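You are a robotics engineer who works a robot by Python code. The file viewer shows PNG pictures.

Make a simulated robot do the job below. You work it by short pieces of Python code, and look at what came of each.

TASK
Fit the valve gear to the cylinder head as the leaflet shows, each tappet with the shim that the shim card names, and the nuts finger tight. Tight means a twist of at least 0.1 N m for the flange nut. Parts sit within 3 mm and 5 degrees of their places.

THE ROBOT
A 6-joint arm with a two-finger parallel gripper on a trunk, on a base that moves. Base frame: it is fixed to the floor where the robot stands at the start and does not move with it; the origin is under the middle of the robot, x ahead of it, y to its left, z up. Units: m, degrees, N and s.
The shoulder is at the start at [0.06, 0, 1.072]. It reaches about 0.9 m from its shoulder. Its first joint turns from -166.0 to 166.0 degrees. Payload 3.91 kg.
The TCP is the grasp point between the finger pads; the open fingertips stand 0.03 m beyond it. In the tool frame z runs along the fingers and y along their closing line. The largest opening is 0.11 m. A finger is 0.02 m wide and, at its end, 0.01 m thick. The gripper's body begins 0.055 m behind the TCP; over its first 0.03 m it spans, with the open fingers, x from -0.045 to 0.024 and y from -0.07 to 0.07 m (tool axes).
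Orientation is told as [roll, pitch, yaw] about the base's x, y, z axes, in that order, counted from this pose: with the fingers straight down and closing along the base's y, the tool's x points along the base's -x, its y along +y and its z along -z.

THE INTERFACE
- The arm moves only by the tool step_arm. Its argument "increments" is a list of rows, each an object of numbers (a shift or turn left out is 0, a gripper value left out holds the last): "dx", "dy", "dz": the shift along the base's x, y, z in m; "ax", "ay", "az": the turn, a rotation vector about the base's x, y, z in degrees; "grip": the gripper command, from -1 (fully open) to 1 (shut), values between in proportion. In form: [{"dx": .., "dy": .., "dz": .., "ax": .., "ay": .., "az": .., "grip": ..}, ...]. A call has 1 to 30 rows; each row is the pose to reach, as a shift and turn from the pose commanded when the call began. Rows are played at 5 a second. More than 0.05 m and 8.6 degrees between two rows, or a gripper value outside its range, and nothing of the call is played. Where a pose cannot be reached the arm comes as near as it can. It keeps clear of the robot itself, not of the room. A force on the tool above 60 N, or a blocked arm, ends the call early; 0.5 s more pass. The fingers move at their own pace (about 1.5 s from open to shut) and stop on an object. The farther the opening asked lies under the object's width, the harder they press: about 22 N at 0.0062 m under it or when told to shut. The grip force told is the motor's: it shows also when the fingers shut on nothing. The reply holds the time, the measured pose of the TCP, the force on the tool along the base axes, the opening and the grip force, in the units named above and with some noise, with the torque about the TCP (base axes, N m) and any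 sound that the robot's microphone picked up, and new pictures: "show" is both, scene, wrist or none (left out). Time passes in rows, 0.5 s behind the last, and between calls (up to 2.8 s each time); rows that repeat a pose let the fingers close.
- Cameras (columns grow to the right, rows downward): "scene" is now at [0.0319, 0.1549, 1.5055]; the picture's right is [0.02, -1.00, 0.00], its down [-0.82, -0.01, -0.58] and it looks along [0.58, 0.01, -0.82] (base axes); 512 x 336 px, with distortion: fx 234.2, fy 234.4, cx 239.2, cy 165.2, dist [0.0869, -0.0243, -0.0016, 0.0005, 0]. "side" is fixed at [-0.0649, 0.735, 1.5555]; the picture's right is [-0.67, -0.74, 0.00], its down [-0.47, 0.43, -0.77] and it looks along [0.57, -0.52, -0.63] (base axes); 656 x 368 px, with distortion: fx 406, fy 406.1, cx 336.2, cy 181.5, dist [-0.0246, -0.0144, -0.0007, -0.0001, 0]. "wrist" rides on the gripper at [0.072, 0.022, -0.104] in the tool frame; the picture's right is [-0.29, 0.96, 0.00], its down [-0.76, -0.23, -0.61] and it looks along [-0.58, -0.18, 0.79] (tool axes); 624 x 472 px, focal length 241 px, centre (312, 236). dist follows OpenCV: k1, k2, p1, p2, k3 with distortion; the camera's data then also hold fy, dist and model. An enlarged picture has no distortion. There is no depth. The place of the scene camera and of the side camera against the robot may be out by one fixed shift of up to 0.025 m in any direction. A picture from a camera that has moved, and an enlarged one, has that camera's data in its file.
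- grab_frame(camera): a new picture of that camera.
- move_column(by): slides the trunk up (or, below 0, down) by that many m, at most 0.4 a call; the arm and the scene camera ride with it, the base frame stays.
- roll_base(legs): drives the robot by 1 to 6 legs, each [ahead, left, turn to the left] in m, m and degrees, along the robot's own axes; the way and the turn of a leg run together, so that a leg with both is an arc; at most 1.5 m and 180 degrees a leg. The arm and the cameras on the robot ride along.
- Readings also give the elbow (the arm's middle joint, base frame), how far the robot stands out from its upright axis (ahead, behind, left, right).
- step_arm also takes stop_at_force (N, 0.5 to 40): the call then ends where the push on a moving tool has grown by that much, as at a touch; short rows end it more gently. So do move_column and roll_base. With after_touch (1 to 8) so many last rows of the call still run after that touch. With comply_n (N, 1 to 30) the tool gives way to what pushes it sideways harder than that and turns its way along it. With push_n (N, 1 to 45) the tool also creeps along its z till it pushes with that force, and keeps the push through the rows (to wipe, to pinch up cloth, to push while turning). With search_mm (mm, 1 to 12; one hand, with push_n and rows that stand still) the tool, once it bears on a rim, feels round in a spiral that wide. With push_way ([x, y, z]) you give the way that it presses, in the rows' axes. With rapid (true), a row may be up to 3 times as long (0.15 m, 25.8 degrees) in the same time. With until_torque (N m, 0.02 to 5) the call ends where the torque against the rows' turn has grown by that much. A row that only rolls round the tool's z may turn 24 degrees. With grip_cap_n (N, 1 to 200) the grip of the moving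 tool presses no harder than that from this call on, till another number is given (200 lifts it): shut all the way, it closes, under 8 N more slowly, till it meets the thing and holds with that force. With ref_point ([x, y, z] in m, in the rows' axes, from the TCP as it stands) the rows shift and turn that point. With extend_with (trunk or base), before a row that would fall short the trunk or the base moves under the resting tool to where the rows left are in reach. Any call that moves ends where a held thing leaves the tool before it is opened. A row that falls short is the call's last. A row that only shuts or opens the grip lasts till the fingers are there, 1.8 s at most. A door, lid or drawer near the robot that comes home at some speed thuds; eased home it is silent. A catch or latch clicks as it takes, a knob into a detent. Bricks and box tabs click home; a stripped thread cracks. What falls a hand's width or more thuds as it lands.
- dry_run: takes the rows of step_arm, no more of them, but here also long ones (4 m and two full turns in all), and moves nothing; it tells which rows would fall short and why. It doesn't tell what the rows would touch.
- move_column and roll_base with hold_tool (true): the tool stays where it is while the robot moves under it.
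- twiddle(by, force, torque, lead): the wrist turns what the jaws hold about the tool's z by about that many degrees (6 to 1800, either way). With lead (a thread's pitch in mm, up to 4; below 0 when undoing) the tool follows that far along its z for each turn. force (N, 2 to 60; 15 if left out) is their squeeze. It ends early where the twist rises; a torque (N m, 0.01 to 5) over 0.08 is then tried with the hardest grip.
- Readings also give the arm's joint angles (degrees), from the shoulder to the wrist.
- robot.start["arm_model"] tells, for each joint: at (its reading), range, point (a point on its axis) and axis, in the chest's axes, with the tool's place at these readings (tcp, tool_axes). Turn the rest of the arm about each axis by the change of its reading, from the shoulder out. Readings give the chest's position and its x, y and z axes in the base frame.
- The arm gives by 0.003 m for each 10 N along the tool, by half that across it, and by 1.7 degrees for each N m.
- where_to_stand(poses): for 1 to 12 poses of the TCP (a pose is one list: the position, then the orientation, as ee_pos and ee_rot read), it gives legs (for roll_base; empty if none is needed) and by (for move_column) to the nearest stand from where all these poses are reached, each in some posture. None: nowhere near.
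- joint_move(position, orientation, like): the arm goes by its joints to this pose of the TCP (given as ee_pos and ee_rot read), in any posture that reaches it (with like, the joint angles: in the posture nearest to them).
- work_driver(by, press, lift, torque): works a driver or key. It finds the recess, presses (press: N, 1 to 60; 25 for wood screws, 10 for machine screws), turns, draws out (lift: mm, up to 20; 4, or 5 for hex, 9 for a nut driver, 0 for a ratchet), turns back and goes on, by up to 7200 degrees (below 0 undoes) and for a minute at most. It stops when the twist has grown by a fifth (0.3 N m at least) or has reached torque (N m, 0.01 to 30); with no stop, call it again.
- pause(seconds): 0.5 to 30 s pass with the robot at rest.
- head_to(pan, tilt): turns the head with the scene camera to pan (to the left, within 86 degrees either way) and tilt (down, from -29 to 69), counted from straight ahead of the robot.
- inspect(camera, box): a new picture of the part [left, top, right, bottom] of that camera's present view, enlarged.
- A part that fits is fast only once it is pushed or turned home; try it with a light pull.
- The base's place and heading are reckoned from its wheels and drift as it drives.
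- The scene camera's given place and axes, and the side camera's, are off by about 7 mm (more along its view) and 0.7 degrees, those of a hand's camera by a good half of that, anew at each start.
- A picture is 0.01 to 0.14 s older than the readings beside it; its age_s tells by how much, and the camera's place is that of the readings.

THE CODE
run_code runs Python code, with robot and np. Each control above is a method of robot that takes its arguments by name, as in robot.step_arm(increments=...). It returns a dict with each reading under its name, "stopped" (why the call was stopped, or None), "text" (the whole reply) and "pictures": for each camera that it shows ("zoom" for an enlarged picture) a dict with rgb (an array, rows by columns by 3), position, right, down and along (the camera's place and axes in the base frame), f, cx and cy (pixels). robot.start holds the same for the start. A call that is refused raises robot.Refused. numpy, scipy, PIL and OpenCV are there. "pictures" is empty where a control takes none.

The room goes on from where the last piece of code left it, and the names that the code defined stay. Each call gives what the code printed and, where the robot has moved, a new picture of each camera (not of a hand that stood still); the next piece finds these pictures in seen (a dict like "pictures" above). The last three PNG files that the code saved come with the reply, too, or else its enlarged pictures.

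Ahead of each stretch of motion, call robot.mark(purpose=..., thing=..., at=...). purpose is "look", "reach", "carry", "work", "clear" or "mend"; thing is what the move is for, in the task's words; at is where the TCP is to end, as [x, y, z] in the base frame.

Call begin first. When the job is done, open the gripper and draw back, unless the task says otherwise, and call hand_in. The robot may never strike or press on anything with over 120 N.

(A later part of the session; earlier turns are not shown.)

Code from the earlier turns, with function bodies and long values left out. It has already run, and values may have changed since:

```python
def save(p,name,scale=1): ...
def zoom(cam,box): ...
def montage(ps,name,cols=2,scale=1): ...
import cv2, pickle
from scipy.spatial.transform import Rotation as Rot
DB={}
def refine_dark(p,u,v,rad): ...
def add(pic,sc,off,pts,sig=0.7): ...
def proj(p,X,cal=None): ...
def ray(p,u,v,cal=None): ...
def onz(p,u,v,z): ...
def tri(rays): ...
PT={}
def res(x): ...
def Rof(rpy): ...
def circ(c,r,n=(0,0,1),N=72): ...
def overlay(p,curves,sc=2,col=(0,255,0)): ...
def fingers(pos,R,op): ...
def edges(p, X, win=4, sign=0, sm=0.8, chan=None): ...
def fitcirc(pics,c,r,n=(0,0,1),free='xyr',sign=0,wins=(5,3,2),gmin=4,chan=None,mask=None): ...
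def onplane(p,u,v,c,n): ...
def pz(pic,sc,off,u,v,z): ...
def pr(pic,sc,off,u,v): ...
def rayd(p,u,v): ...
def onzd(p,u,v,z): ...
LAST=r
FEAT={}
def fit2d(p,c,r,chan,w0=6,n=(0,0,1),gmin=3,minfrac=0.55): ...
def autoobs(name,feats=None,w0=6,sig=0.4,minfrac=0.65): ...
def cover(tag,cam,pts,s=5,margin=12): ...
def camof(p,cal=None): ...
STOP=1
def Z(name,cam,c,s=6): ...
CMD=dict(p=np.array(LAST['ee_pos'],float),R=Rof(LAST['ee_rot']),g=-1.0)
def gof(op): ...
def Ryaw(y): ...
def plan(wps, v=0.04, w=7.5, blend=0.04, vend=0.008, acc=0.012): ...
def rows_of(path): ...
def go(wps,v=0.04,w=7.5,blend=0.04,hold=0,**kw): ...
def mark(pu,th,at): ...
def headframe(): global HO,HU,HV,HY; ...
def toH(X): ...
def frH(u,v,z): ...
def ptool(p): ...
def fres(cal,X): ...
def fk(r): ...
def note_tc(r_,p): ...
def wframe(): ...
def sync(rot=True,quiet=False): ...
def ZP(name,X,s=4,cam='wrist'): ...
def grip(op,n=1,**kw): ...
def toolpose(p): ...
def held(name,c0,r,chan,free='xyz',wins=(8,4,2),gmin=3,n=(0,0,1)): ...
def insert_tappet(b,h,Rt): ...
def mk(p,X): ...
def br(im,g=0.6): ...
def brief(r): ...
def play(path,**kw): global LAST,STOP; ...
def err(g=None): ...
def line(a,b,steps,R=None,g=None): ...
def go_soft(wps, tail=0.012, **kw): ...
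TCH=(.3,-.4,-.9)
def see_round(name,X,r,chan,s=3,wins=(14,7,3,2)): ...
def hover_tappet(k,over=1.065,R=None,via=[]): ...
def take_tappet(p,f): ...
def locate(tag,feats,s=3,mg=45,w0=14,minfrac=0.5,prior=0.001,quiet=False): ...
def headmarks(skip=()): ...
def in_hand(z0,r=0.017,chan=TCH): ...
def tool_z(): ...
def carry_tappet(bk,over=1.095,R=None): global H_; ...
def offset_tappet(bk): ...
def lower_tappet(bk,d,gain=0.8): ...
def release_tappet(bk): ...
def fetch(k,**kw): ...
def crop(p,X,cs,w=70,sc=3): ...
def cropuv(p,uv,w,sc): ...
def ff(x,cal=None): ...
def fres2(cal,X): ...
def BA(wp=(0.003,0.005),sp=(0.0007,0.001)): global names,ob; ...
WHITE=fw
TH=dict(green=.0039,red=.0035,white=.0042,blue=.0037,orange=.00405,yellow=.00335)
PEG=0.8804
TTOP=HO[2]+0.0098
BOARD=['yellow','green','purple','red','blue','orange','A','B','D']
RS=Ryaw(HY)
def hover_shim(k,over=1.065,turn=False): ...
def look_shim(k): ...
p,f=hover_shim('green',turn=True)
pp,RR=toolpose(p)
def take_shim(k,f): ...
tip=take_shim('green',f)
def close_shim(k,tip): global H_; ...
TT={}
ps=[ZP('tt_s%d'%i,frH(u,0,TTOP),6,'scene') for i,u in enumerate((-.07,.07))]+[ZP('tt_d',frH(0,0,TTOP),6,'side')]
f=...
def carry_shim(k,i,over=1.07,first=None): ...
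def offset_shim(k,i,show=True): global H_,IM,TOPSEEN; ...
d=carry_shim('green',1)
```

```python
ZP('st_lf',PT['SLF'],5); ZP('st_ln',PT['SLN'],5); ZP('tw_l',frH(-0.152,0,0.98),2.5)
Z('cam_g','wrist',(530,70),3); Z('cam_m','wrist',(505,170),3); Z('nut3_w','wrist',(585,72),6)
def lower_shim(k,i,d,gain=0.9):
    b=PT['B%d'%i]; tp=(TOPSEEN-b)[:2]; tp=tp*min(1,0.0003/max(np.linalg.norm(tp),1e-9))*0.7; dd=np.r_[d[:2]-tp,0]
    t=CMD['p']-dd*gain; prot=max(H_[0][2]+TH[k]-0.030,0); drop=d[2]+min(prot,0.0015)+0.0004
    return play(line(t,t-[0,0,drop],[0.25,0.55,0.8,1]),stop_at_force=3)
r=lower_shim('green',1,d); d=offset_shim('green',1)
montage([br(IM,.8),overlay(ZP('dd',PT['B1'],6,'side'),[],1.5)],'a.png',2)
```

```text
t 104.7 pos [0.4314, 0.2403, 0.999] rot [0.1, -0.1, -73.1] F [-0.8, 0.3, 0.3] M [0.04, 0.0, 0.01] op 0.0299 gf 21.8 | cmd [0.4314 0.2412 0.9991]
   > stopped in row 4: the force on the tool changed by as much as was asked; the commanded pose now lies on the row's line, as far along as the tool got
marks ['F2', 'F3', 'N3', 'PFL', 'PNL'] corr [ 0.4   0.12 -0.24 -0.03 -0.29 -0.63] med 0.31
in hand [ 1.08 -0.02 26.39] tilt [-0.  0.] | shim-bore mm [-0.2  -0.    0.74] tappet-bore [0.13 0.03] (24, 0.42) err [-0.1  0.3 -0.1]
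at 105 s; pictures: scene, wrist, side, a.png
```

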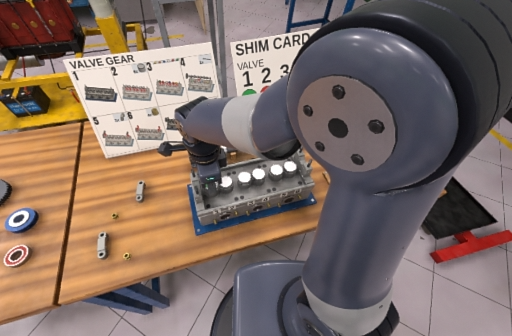

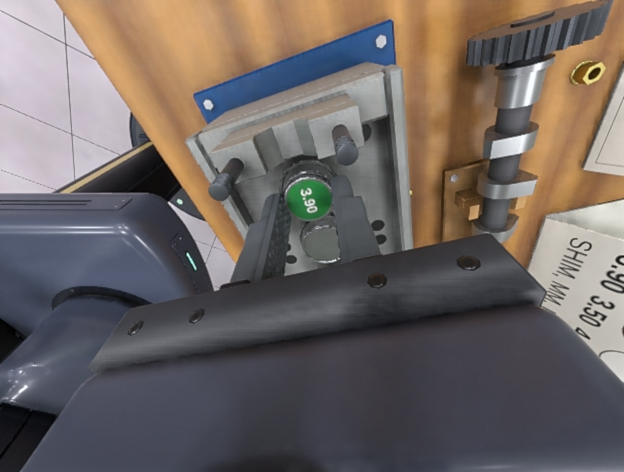

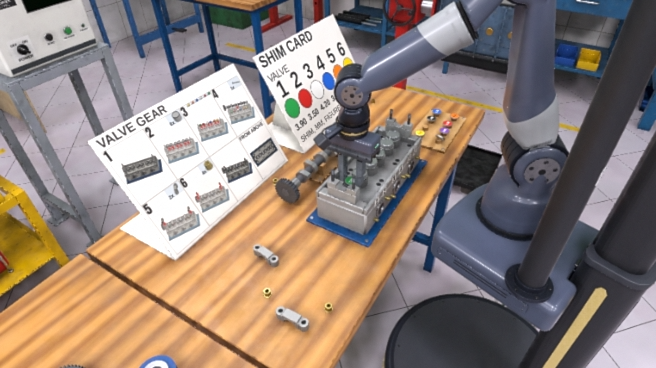

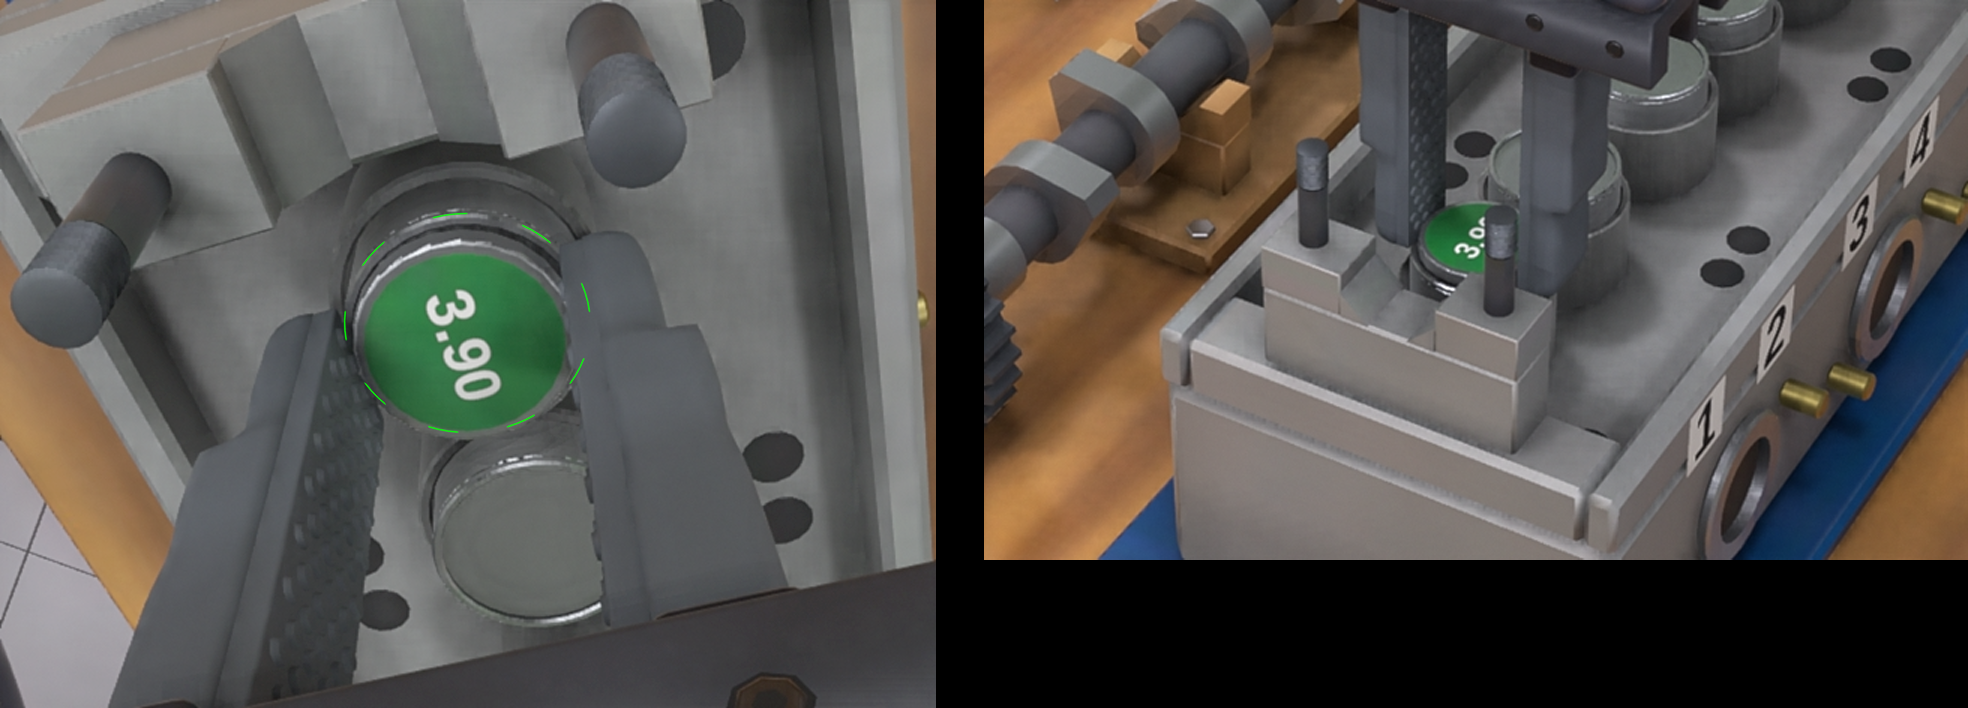

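```python
SEAT={}
def check_shim(k,i):
    global IM
    locate('L%d'%STOP,headmarks()); b=np.r_[PT['B%d'%i][:2],TTOP]
    p=ZP('r%d'%STOP,b,5); f=fitcirc([p],b+[0,0,TH[k]-0.0015],0.01365,free='xyzab',chan=FEAT[k]['chan'],wins=(14,7,3,2))
    tilt=np.degrees(np.arccos(f[2][2])); dz=f[0][2]-TH[k]-TTOP
    print(k,'on',i,'offset mm',np.round((f[0]-b)[:2]*1000,2),'underside-rim',round(dz*1000,2),'tilt',np.round(np.degrees(f[2][:2]),1),f[3]); IM=p['rgb']; SEAT[k]=f
    return tilt,dz,f
def release_shim(k,i):
    mark('clear',k+' shim',CMD['p']); grip(0.042,1); return check_shim(k,i)
release_shim('green',1)
montage([br(IM,.8),ZP('dd',PT['B1'],6,'side')],'a.png',2,1.5)
```

```text
t 105.2 pos [0.4304, 0.241, 0.9994] rot [0.0, -0.1, -73.1] F [-1.3, -0.5, -0.1] M [0.03, 0.04, 0.01] op 0.042 gf 0.0 | cmd [0.4314 0.2412 0.9991]
   > mean force: [0.14, -0.07, 0.29]
marks ['N2', 'N3', 'PFL', 'PNL'] corr [-0.31 -0.8  -0.32 -0.26 -0.23 -1.1 ] med 0.28
green on 1 offset mm [0.75 0.34] underside-rim -1.22 tilt [0.1 0.1] (73, 0.24)
at 105 s; pictures: scene, wrist, side, a.png
```

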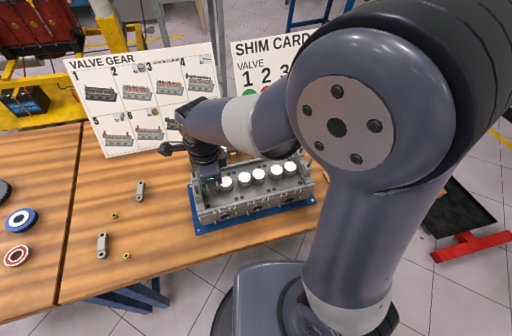

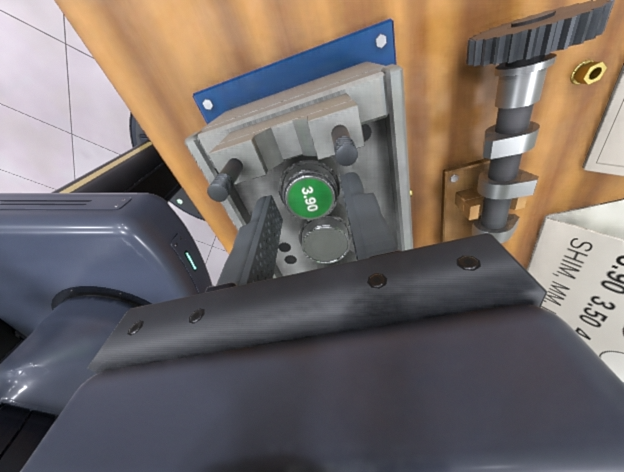

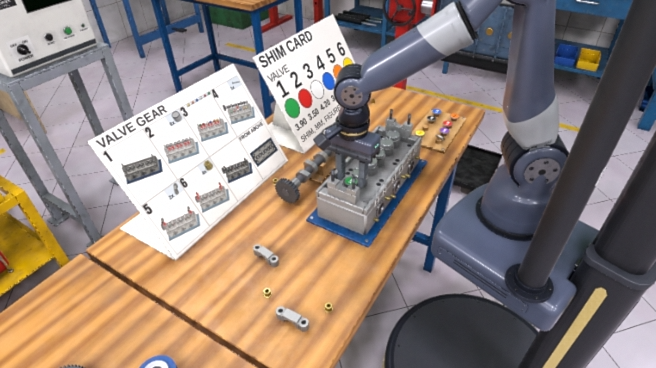

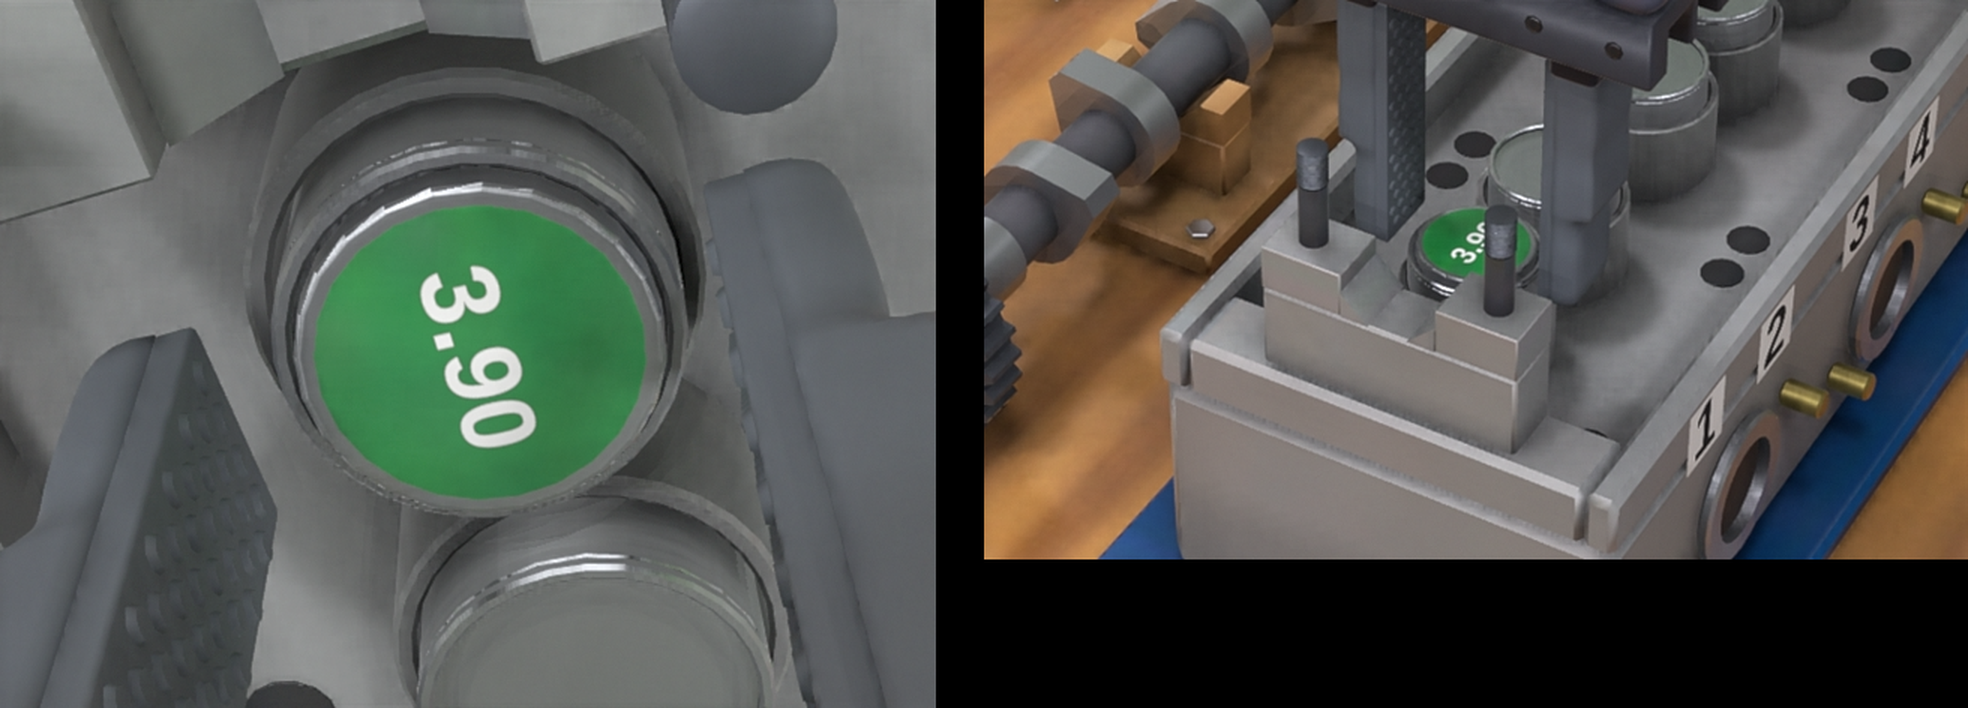

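```python
def hover_shim(k,over=1.065):
    X=PT[k].copy(); X[2]=PEG+TH[k]; c=CMD['p']
    mark('clear','shim',[c[0],c[1],over]); mark('reach',k+' shim',X+[0,0,0.028])
    go_soft([([c[0],c[1],over],),([X[0],X[1],over],RS,0.042),(X+[0,0,0.040],)],blend=0.07,v=0.047)
    return look_shim(k)
def take_shim(k,f):
    e=err()[0]; t=f[0]-e*[0.7,0.7,1]; t[2]=PEG+0.0009+0.030-e[2]-0.0001
    mark('reach',k+' shim',t)
    r=play(line(CMD['p'],t+[0,0,0.006],[1])+line(t+[0,0,0.006],t,[0.6,1]),stop_at_force=5)
    if r['stopped']: return None
    locate('L%d'%STOP,[b for b in BOARD if b!=k],mg=55); 
    p=ZP('g%d'%STOP,f[0],3); g=held('g%d'%STOP,[0,0,0.0309-TH[k]],0.01365,FEAT[k]['chan'],free='xyz',wins=(14,7,3,2))
    tip=g[0][2]+TH[k]-0.030; print('tips over underside mm',round(tip*1000,2),'by marks',round((toolpose(p)[0][2]-0.03-PEG)*1000,2),'xy',g[0][:2]*1000)
    return tip
def do_shim(k,i):
    ims=[]
    p,f=hover_shim(k); ims.append(p)
    if not(f[3][0]>55 and f[3][1]<0.8 and np.linalg.norm((f[0]-PT[k])[:2])<0.003): return False,ims
    tip=take_shim(k,f)
    if tip is None or not(-0.0008<tip<TH[k]-0.0017): return False,ims
    r=close_shim(k,tip)
    if abs(r['opening']-0.030)>0.0012: return False,ims
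    d=carry_shim(k,i); lower_shim(k,i,d); d=offset_shim(k,i); ims.append(br(cv2.resize(IM,(624,472)),.8))
    if np.linalg.norm(d[:2]-0.5*(TOPSEEN-PT['B%d'%i])[:2])>0.0006: return False,ims
    tilt,dz,f=release_shim(k,i); ims.append(br(IM,.8))
    return tilt<1.2 and dz<-0.0006,ims
ok,ims=do_shim('red',2); print(ok); montage(ims,'a.png',3)
```

```text
t 109.9 pos [0.5027, -0.2546, 0.9251] rot [0.0, -0.1, -73.1] F [0.5, -0.8, 0.0] M [-0.01, -0.01, 0.01] op 0.042 gf 0.0 | cmd [ 0.5026 -0.253   0.9239]
marks ['D', 'blue', 'orange', 'purple'] corr [ 0.77 -1.16 -0.49  0.09 -0.2   0.05] med 0.5
seen-known mm [-0.2  0.2  0. ] (73, 0.78) err [array([ 0.0007, -0.0015,  0.0002]), array([-0.0769, -0.0823,  0.2933])]
t 110.9 pos [0.501, -0.2525, 0.9112] rot [0.0, 0.0, -73.1] F [0.2, 0.1, 0.0] M [-0.01, -0.05, -0.04] op 0.042 gf 0.1 | cmd [ 0.502  -0.2517  0.911 ]
marks ['orange', 'purple'] corr [ 0.39 -0.91 -1.4   0.05 -0.02  0.18] med 0.16
tips over underside mm 0.08 by marks 0.49 xy [-0.3942  0.6435]
t 111.4 pos [0.5032, -0.2527, 0.9127] rot [-0.1, 0.0, -73.0] F [-0.8, 0.0, 1.2] M [-0.06, 0.02, 0.0] op 0.0296 gf 21.7 | cmd [ 0.502  -0.2517  0.911 ]
   > mean force: [-0.7, 0.08, 0.52]
in hand [0.0003 0.     0.0266] (73, 0.26) free (array([-0.0001, -0.0001,  0.0273]), np.float64(0.01365), array([-0.0029,  0.0014,  1.    ]), (73, 0.23))
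t 116.1 pos [0.4439, 0.2029, 1.0023] rot [0.0, -0.1, -73.0] F [0.0, -0.6, 0.7] M [-0.02, 0.01, -0.02] op 0.0296 gf 22.4 | cmd [0.4438 0.2032 1.0026]
marks ['F1', 'F2', 'F3', 'N1'] corr [ 1.98 -1.67  0.16 -0.11 -0.13 -0.27] med 0.22
in hand [ 0.04 -0.03 27.  ] tilt [ 0.1 -0. ] | shim-bore mm [1.36 0.15 3.89] tappet-bore [-0.15 -0.05] (23, 0.35) err [ 0.7  0.3 -0.2]
t 117.7 pos [0.4427, 0.2026, 1.0003] rot [-0.1, -0.1, -73.0] F [-0.1, -0.1, -0.7] M [0.02, 0.01, 0.01] op 0.0296 gf 22.8 | cmd [0.4425 0.203  1.    ]
   > stopped in row 4: the force on the tool changed by as much as was asked; the commanded pose now lies on the row's line, as far along as the tool got
marks ['F1', 'F2', 'F3', 'N1'] corr [ 0.51 -0.85  0.01 -0.06 -0.06 -0.13] med 0.17
in hand [-0.1  -0.06 27.28] tilt [ 0.1 -0.3] | shim-bore mm [ 0.12 -0.53  0.99] tappet-bore [-0.28  0.03] (24, 0.27) err [ 0.7 -0.1 -0.3]
False
at 118 s; pictures: scene, wrist, side, a.png
```

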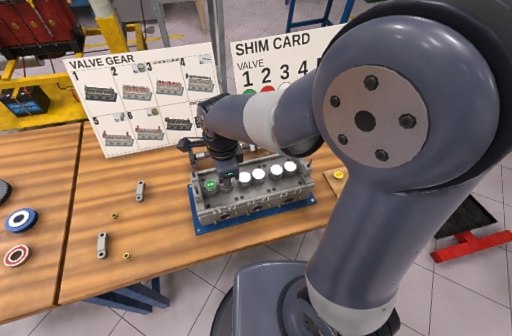

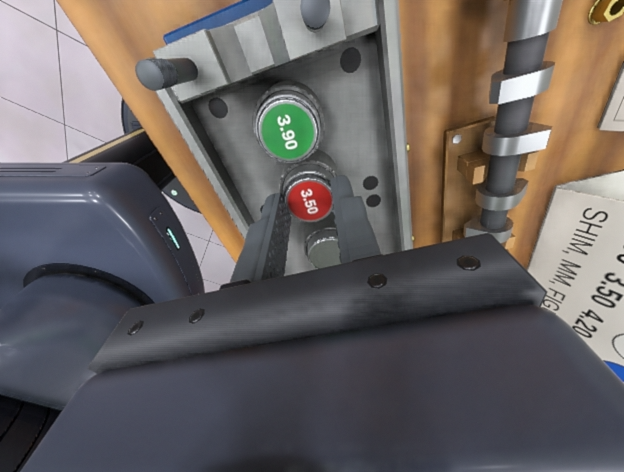

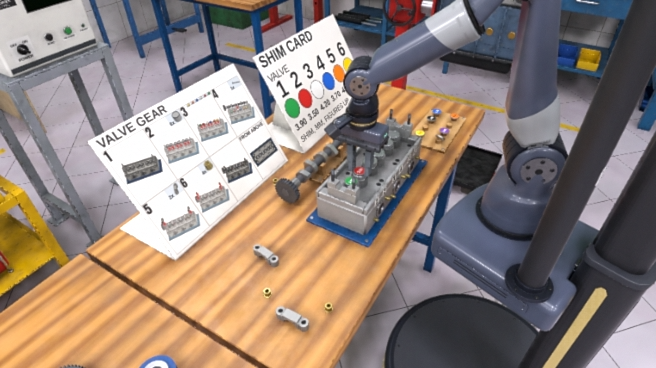

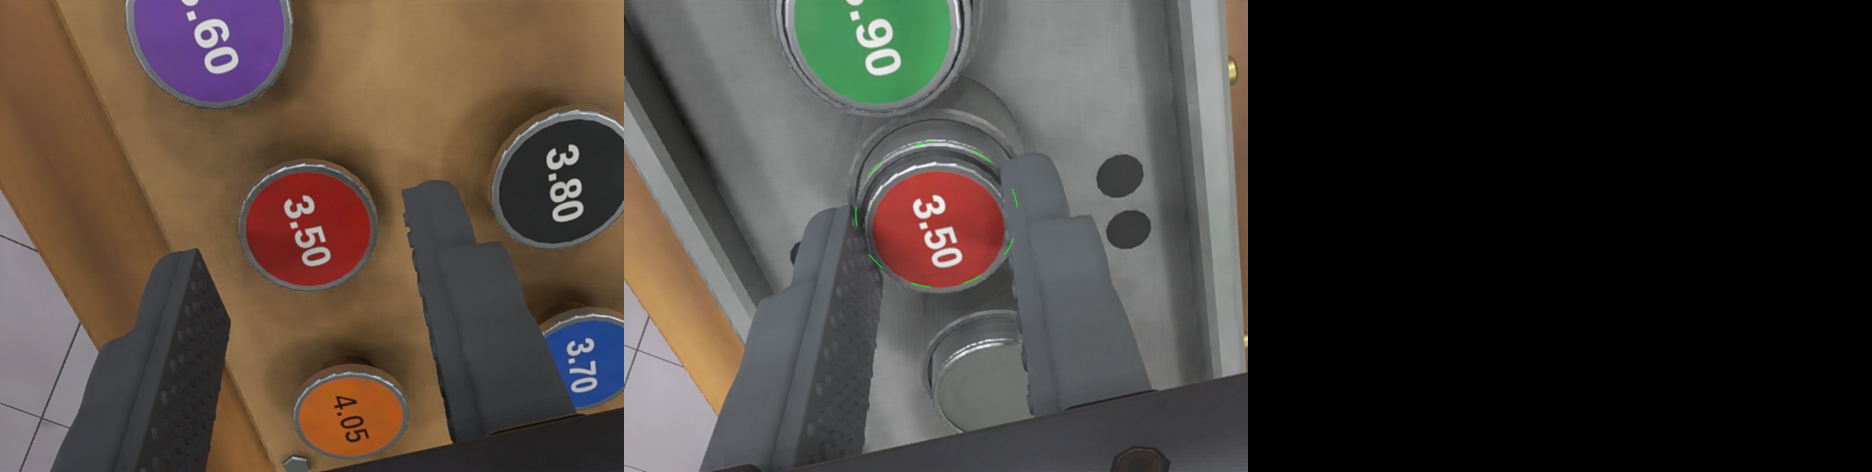

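```python
def nudge_shim(k,i,d):
    dd=np.r_[d[:2]-0.5*(TOPSEEN-PT['B%d'%i])[:2],0]; t=CMD['p']-dd-[0,0,0.0004]
    play(line(CMD['p'],t,[1])); return offset_shim(k,i)
d=offset_shim('red',2); d=nudge_shim('red',2,d)
if np.linalg.norm(d[:2]-0.5*(TOPSEEN-PT['B2'])[:2])<0.0007: release_shim('red',2)
montage([br(IM,.8),ZP('dd',PT['B2'],6,'side')],'a.png',2,1.2)
```

```text
marks ['F1', 'F2', 'F3', 'N1'] corr [ 0.51 -0.85  0.01 -0.06 -0.06 -0.12] med 0.16
in hand [ 0.11  0.01 26.9 ] tilt [0.3 0.1] | shim-bore mm [ 0.14 -0.29  1.37] tappet-bore [-0.27  0.03] (25, 0.3) err [ 0.7 -0.1 -0.3]
t 118.0 pos [0.4424, 0.2025, 0.9993] rot [0.0, -0.1, -73.1] F [-0.2, -0.1, 0.5] M [0.01, -0.04, 0.01] op 0.0296 gf 22.0 | cmd [0.4422 0.2033 0.9996]
marks ['F1', 'F2', 'F3', 'N1'] corr [-0.36  0.7  -0.28  0.09  0.03 -0.14] med 0.17
in hand [ 0.01 -0.02 27.09] tilt [ 0.1 -0.1] | shim-bore mm [-0.39  0.41  0.86] tappet-bore [-0.14  0.02] (23, 0.24) err [ 0.5  0.5 -0.2]
t 118.6 pos [0.4401, 0.203, 0.9981] rot [-0.1, -0.1, -73.0] F [-0.3, 0.0, 0.0] M [-0.05, 0.0, -0.02] op 0.0418 gf 0.1 | cmd [0.4422 0.2033 0.9996]
   > mean force: [-0.11, 0.12, 0.28]
marks ['F1', 'F2', 'N1'] corr [-0.03  0.16 -1.17  0.05  0.01  0.07] med 0.18
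red on 2 offset mm [0.79 0.53] underside-rim -0.57 tilt [0.  0.1] (73, 0.23)
at 119 s; pictures: scene, wrist, side, a.png
```

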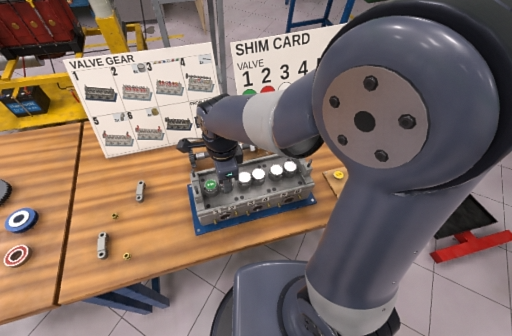

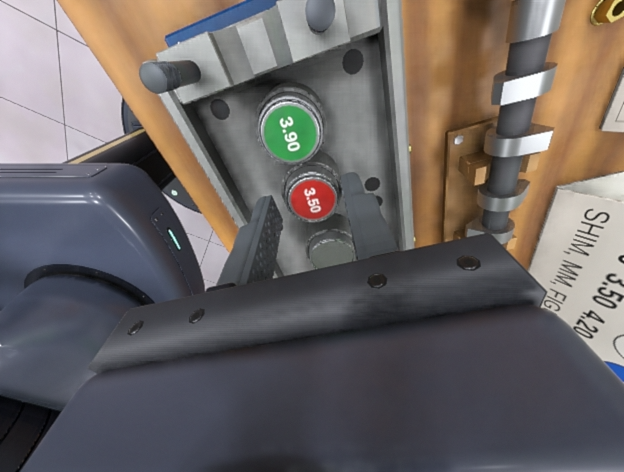

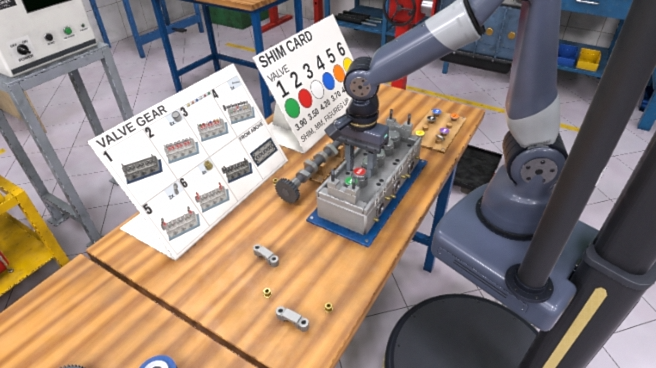

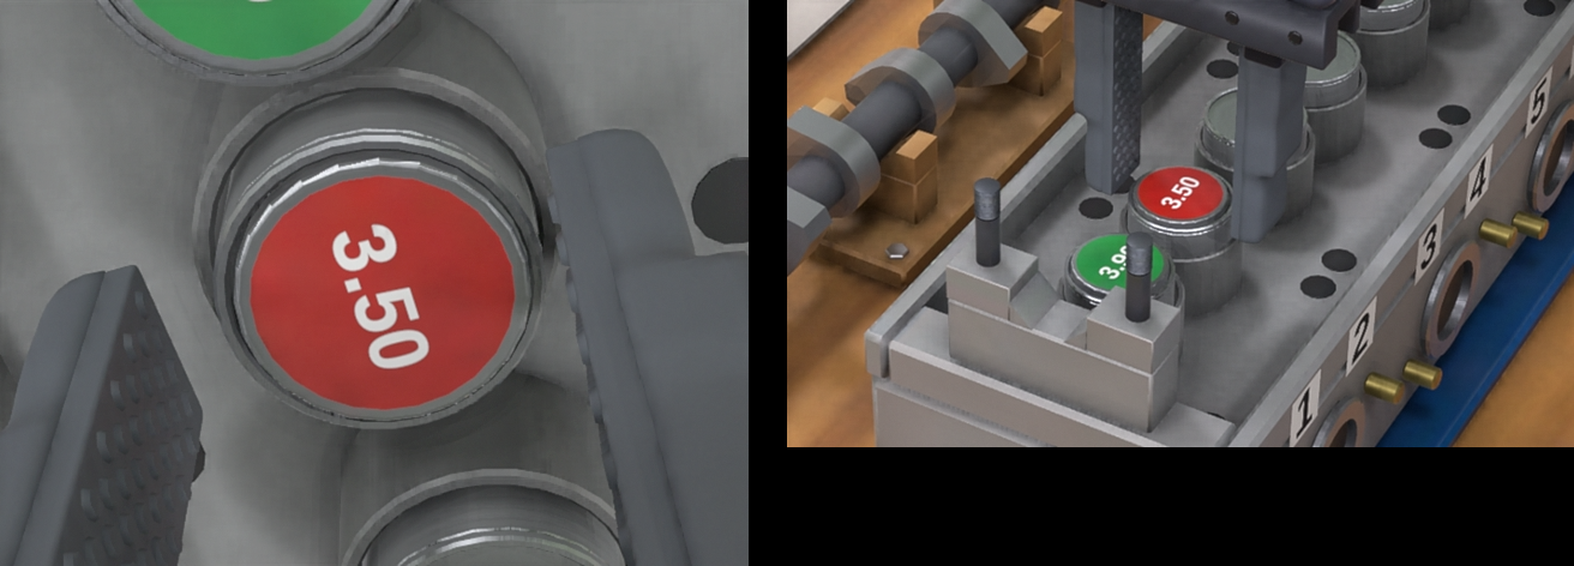

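```python
def soft_path(wps,dirn=(0,0,1),tail=0.012,v=0.046,w=8.0,blend=0.07):
    dirn=np.array(dirn,float)
    path=plan(wps[:-1]+[(np.asarray(wps[-1][0])+dirn*tail,)+tuple(wps[-1][1:])],v=v,w=w,blend=blend,vend=0.016)
    e=path[-1]; return path+[(e[0]-dirn*tail*s,e[1],e[2]) for s in (0.5,0.83,1.0)]
def Rnormal(n):
    z=-np.array(n)/np.linalg.norm(n); x=np.array([0,0,1.])-z*z[2]; x/=np.linalg.norm(x); return np.stack([x,np.cross(z,x),z],1)
nW=np.array([0.065,-0.70,0.711]); nW/=np.linalg.norm(nW); cW=np.array([0.4727,-0.1755,0.8822]); RW=Rnormal(nW)
c=CMD['p']; Rmid=Rot.from_rotvec(0.4*Rot.from_matrix(RW@RS.T).as_rotvec()).as_matrix()@RS
path=soft_path([([c[0],c[1],1.068],),(frH(0.25,-0.05,1.068),Rmid),(cW+nW*0.11,RW,0.041),(cW+nW*0.040,)],dirn=nW)
print(len(path),min(p[2]+R[2,2]*0.03 for p,R,g in path if abs(toH(p)[0]-0.152)<0.06))
t=robot.dry_run(increments=rows_of(path))['text']; print(t)
t2=robot.dry_run(increments=rows_of([(cW+nW*0.026,RW,0.2)]))['text']; print(t2)
FEAT['white']=dict(r=0.01365,chan=(-.58,-.58,-.58))
if t.startswith('every') and t2.startswith('every'):
    mark('clear','red shim',[c[0],c[1],1.068]); mark('reach','white shim',cW+nW*0.0265)
    play(path)
    ZP('hw',cW,4); g=held('hw',[0,0,0.040],0.01365,FEAT['white']['chan'],free='xyzab',wins=(16,8,4,2)); print(g,err())
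    pp,RR=toolpose(DB['hw']); print(pp+RR@g[0]-cW)
    montage([overlay(DB['hw'],[circ(pp+RR@g[0],.01365,RR@g[2])],1.3),overlay(ZP('dd',cW,6,'side'),[],1.3)],'a.png',2)
```

```text
21 1.0383862349424553
every row is in reach
every row is in reach
t 123.3 pos [0.4755, -0.2038, 0.9106] rot [0.1, 44.5, -84.4] F [0.3, 0.5, 0.1] M [-0.01, 0.02, 0.02] op 0.0418 gf 0.1 | cmd [ 0.4753 -0.2035  0.9106]
(array([0.0024, 0.0001, 0.0396]), np.float64(0.01365), array([ 0.0108, -0.002 ,  0.9999]), (73, 0.23)) (array([-0.0007, -0.0017, -0.0007]), array([-0.1092, -0.0418,  0.174 ]))
[-0.0007 -0.0003  0.0012]
at 123 s; pictures: scene, wrist, side, a.png
```

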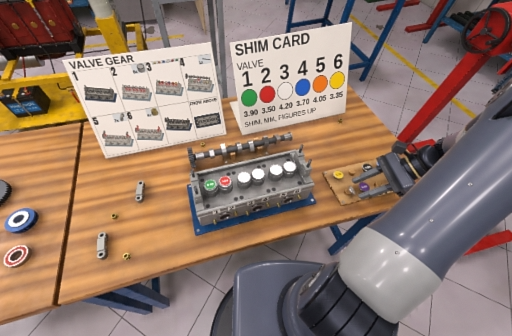

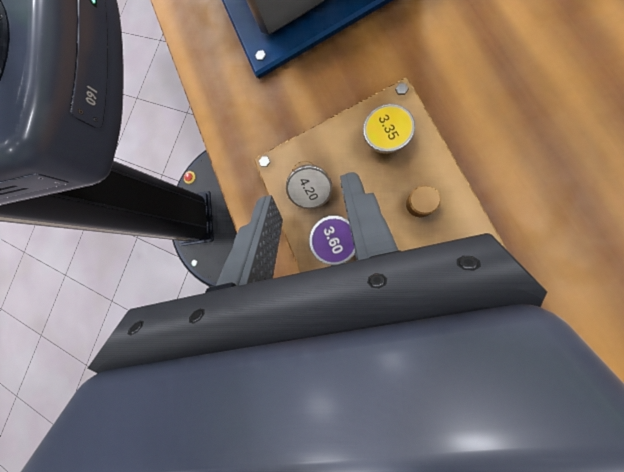

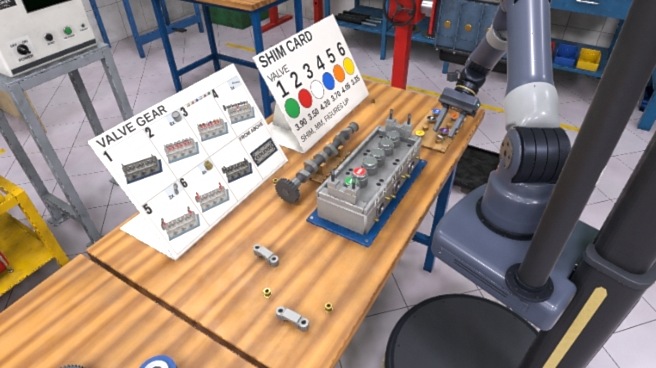

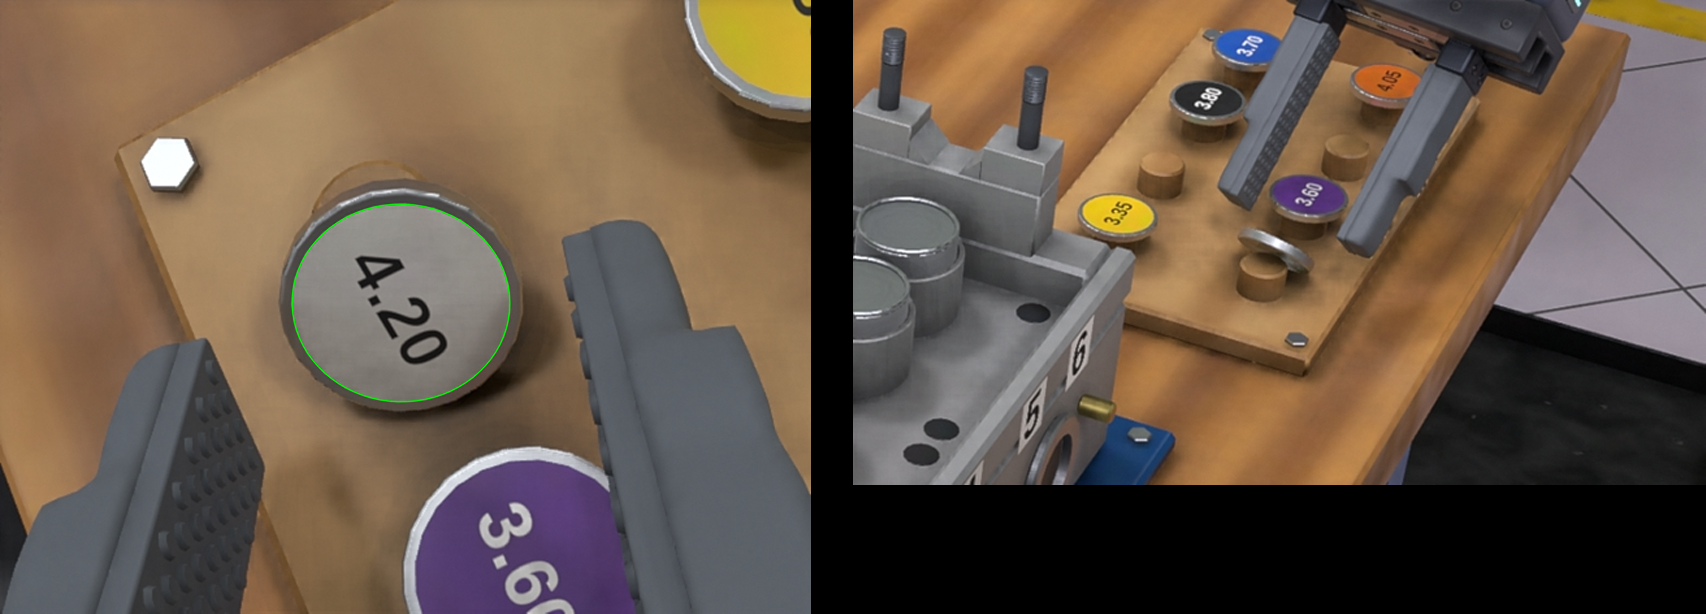

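```python
locate('L%d'%STOP,BOARD+['PNR'],mg=55); pp,RR=toolpose(DB['hw']); q=RR.T@(cW-pp); print(q*1000,g[0]*1000)
q=(q+g[0])/2
t=CMD['p']+CMD['R']@(q-[-0.001,0,0.030-0.0042+0.0007]); t1=t+nW*0.007
r=play(line(CMD['p'],t1,[1])+line(t1,t,[0.6,1]),stop_at_force=4)
ZP('hw2',cW,4); g2=held('hw2',[-0.001,0,0.0265],0.01365,FEAT['white']['chan'],free='xyzab',wins=(16,8,4,2)); print(g2)
if not r['stopped'] and abs(g2[0][1])<0.0012 and 0.025<g2[0][2]<0.028:
    r=grip(0.0,1)
    ZP('hh%d'%STOP,cW,3); H_=held('hh%d'%STOP,g2[0],0.01365,FEAT['white']['chan'],free='xyzab',wins=(12,6,3,2)); print(H_)
montage([ZP('hw3',cW,4),ZP('dd',cW,6,'side')],'a.png',2,1.3)
```

```text
marks ['A', 'B', 'PNR', 'purple', 'yellow'] corr [ 0.98  0.08 -0.57 -0.27 -0.47 -0.  ] med 0.59
[ 2.1795 -0.1362 40.2018] [ 2.3533  0.1384 39.5572]
t 124.5 pos [0.4737, -0.1924, 0.9022] rot [0.3, 44.6, -84.5] F [-0.2, 0.3, -0.7] M [0.0, 0.01, -0.02] op 0.0418 gf 0.3 | cmd [ 0.4742 -0.1918  0.9034]
(array([0.0012, 0.0012, 0.0207]), np.float64(0.01365), array([0.0115, 0.0713, 0.9974]), (56, 0.29))
at 124 s; pictures: scene, wrist, side, a.png
```

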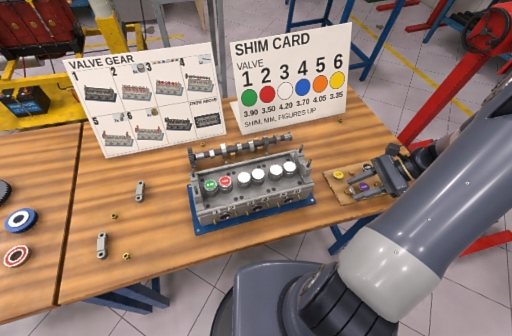

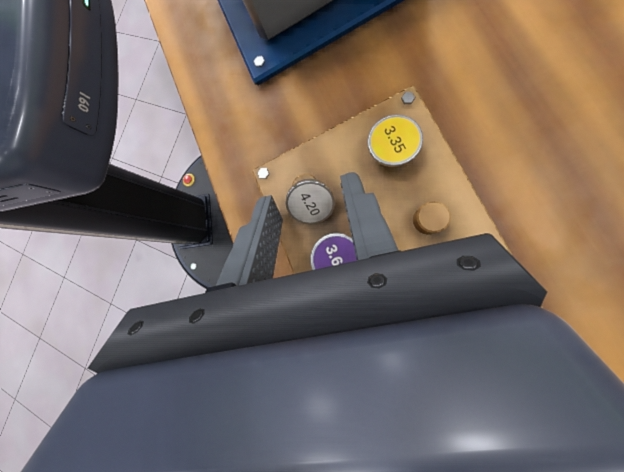

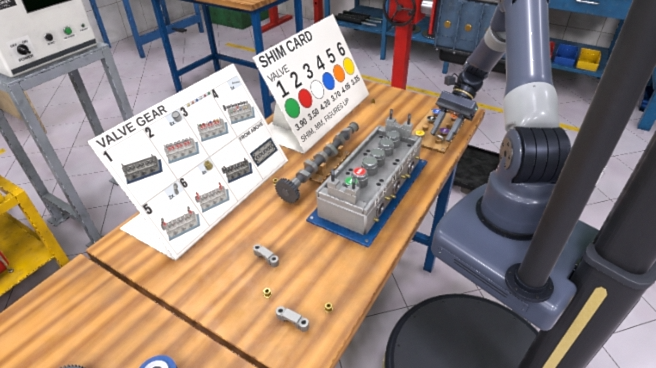

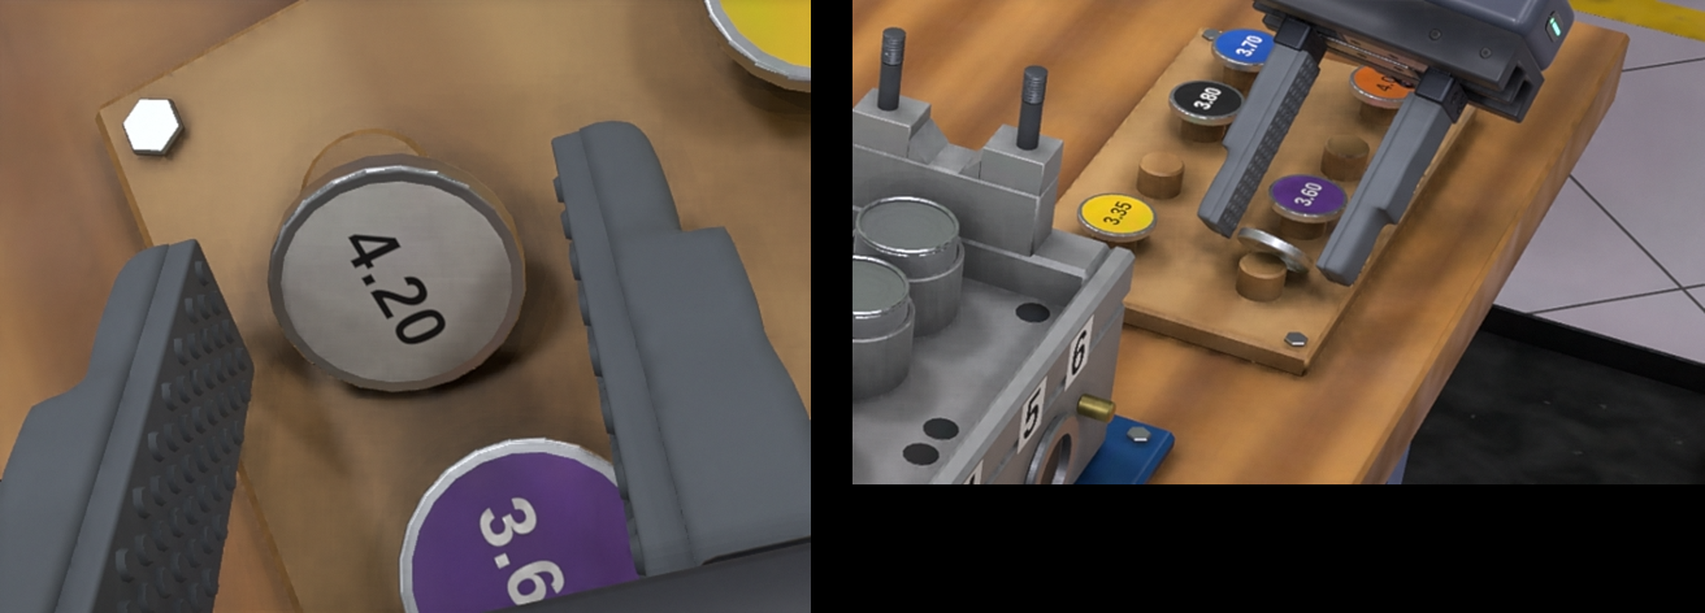

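```python
locate('L%d'%STOP,BOARD+['PNR'],mg=55); pp,RR=toolpose(DB['hw2']); q=RR.T@(cW-pp); print(q*1000)
g2=held('hw2',q,0.01365,FEAT['white']['chan'],free='xyzab',wins=(4,3,2)); print(g2)
if abs(g2[0][1])<0.0012 and 0.025<g2[0][2]<0.028:
    r=grip(0.0,1)
    ZP('hh%d'%STOP,cW,3); H_=held('hh%d'%STOP,g2[0]*[1,0,1],0.01365,FEAT['white']['chan'],free='xyzab',wins=(4,3,2)); print(H_)
p=ZP('hw3',cW,4); pt=ptool(p)
montage([overlay(pt,[circ(H_[0],.01365,H_[2])],1.3),overlay(ZP('dd',cW,6,'side'),[],1.3)],'a.png',2)
```

```text
marks ['A', 'B', 'PNR', 'yellow'] corr [ 0.86 -2.24 -1.29 -0.17 -0.09 -0.17] med 0.49
[-1.3193 -0.3645 26.6596]
(array([-0.0012, -0.    ,  0.026 ]), np.float64(0.01365), array([ 0.0115, -0.0044,  0.9999]), (73, 0.22))
t 125.2 pos [0.4745, -0.1912, 0.9024] rot [0.2, 44.6, -84.6] F [0.1, -0.4, -0.1] M [0.02, 0.02, 0.02] op 0.0295 gf 21.9 | cmd [ 0.4742 -0.1918  0.9034]
   > mean force: [-0.09, -0.13, -0.16]
(array([-0.0009,  0.0001,  0.0257]), np.float64(0.01365), array([ 0.0018, -0.011 ,  0.9999]), (71, 0.19))
at 125 s; pictures: scene, wrist, side, a.png
```

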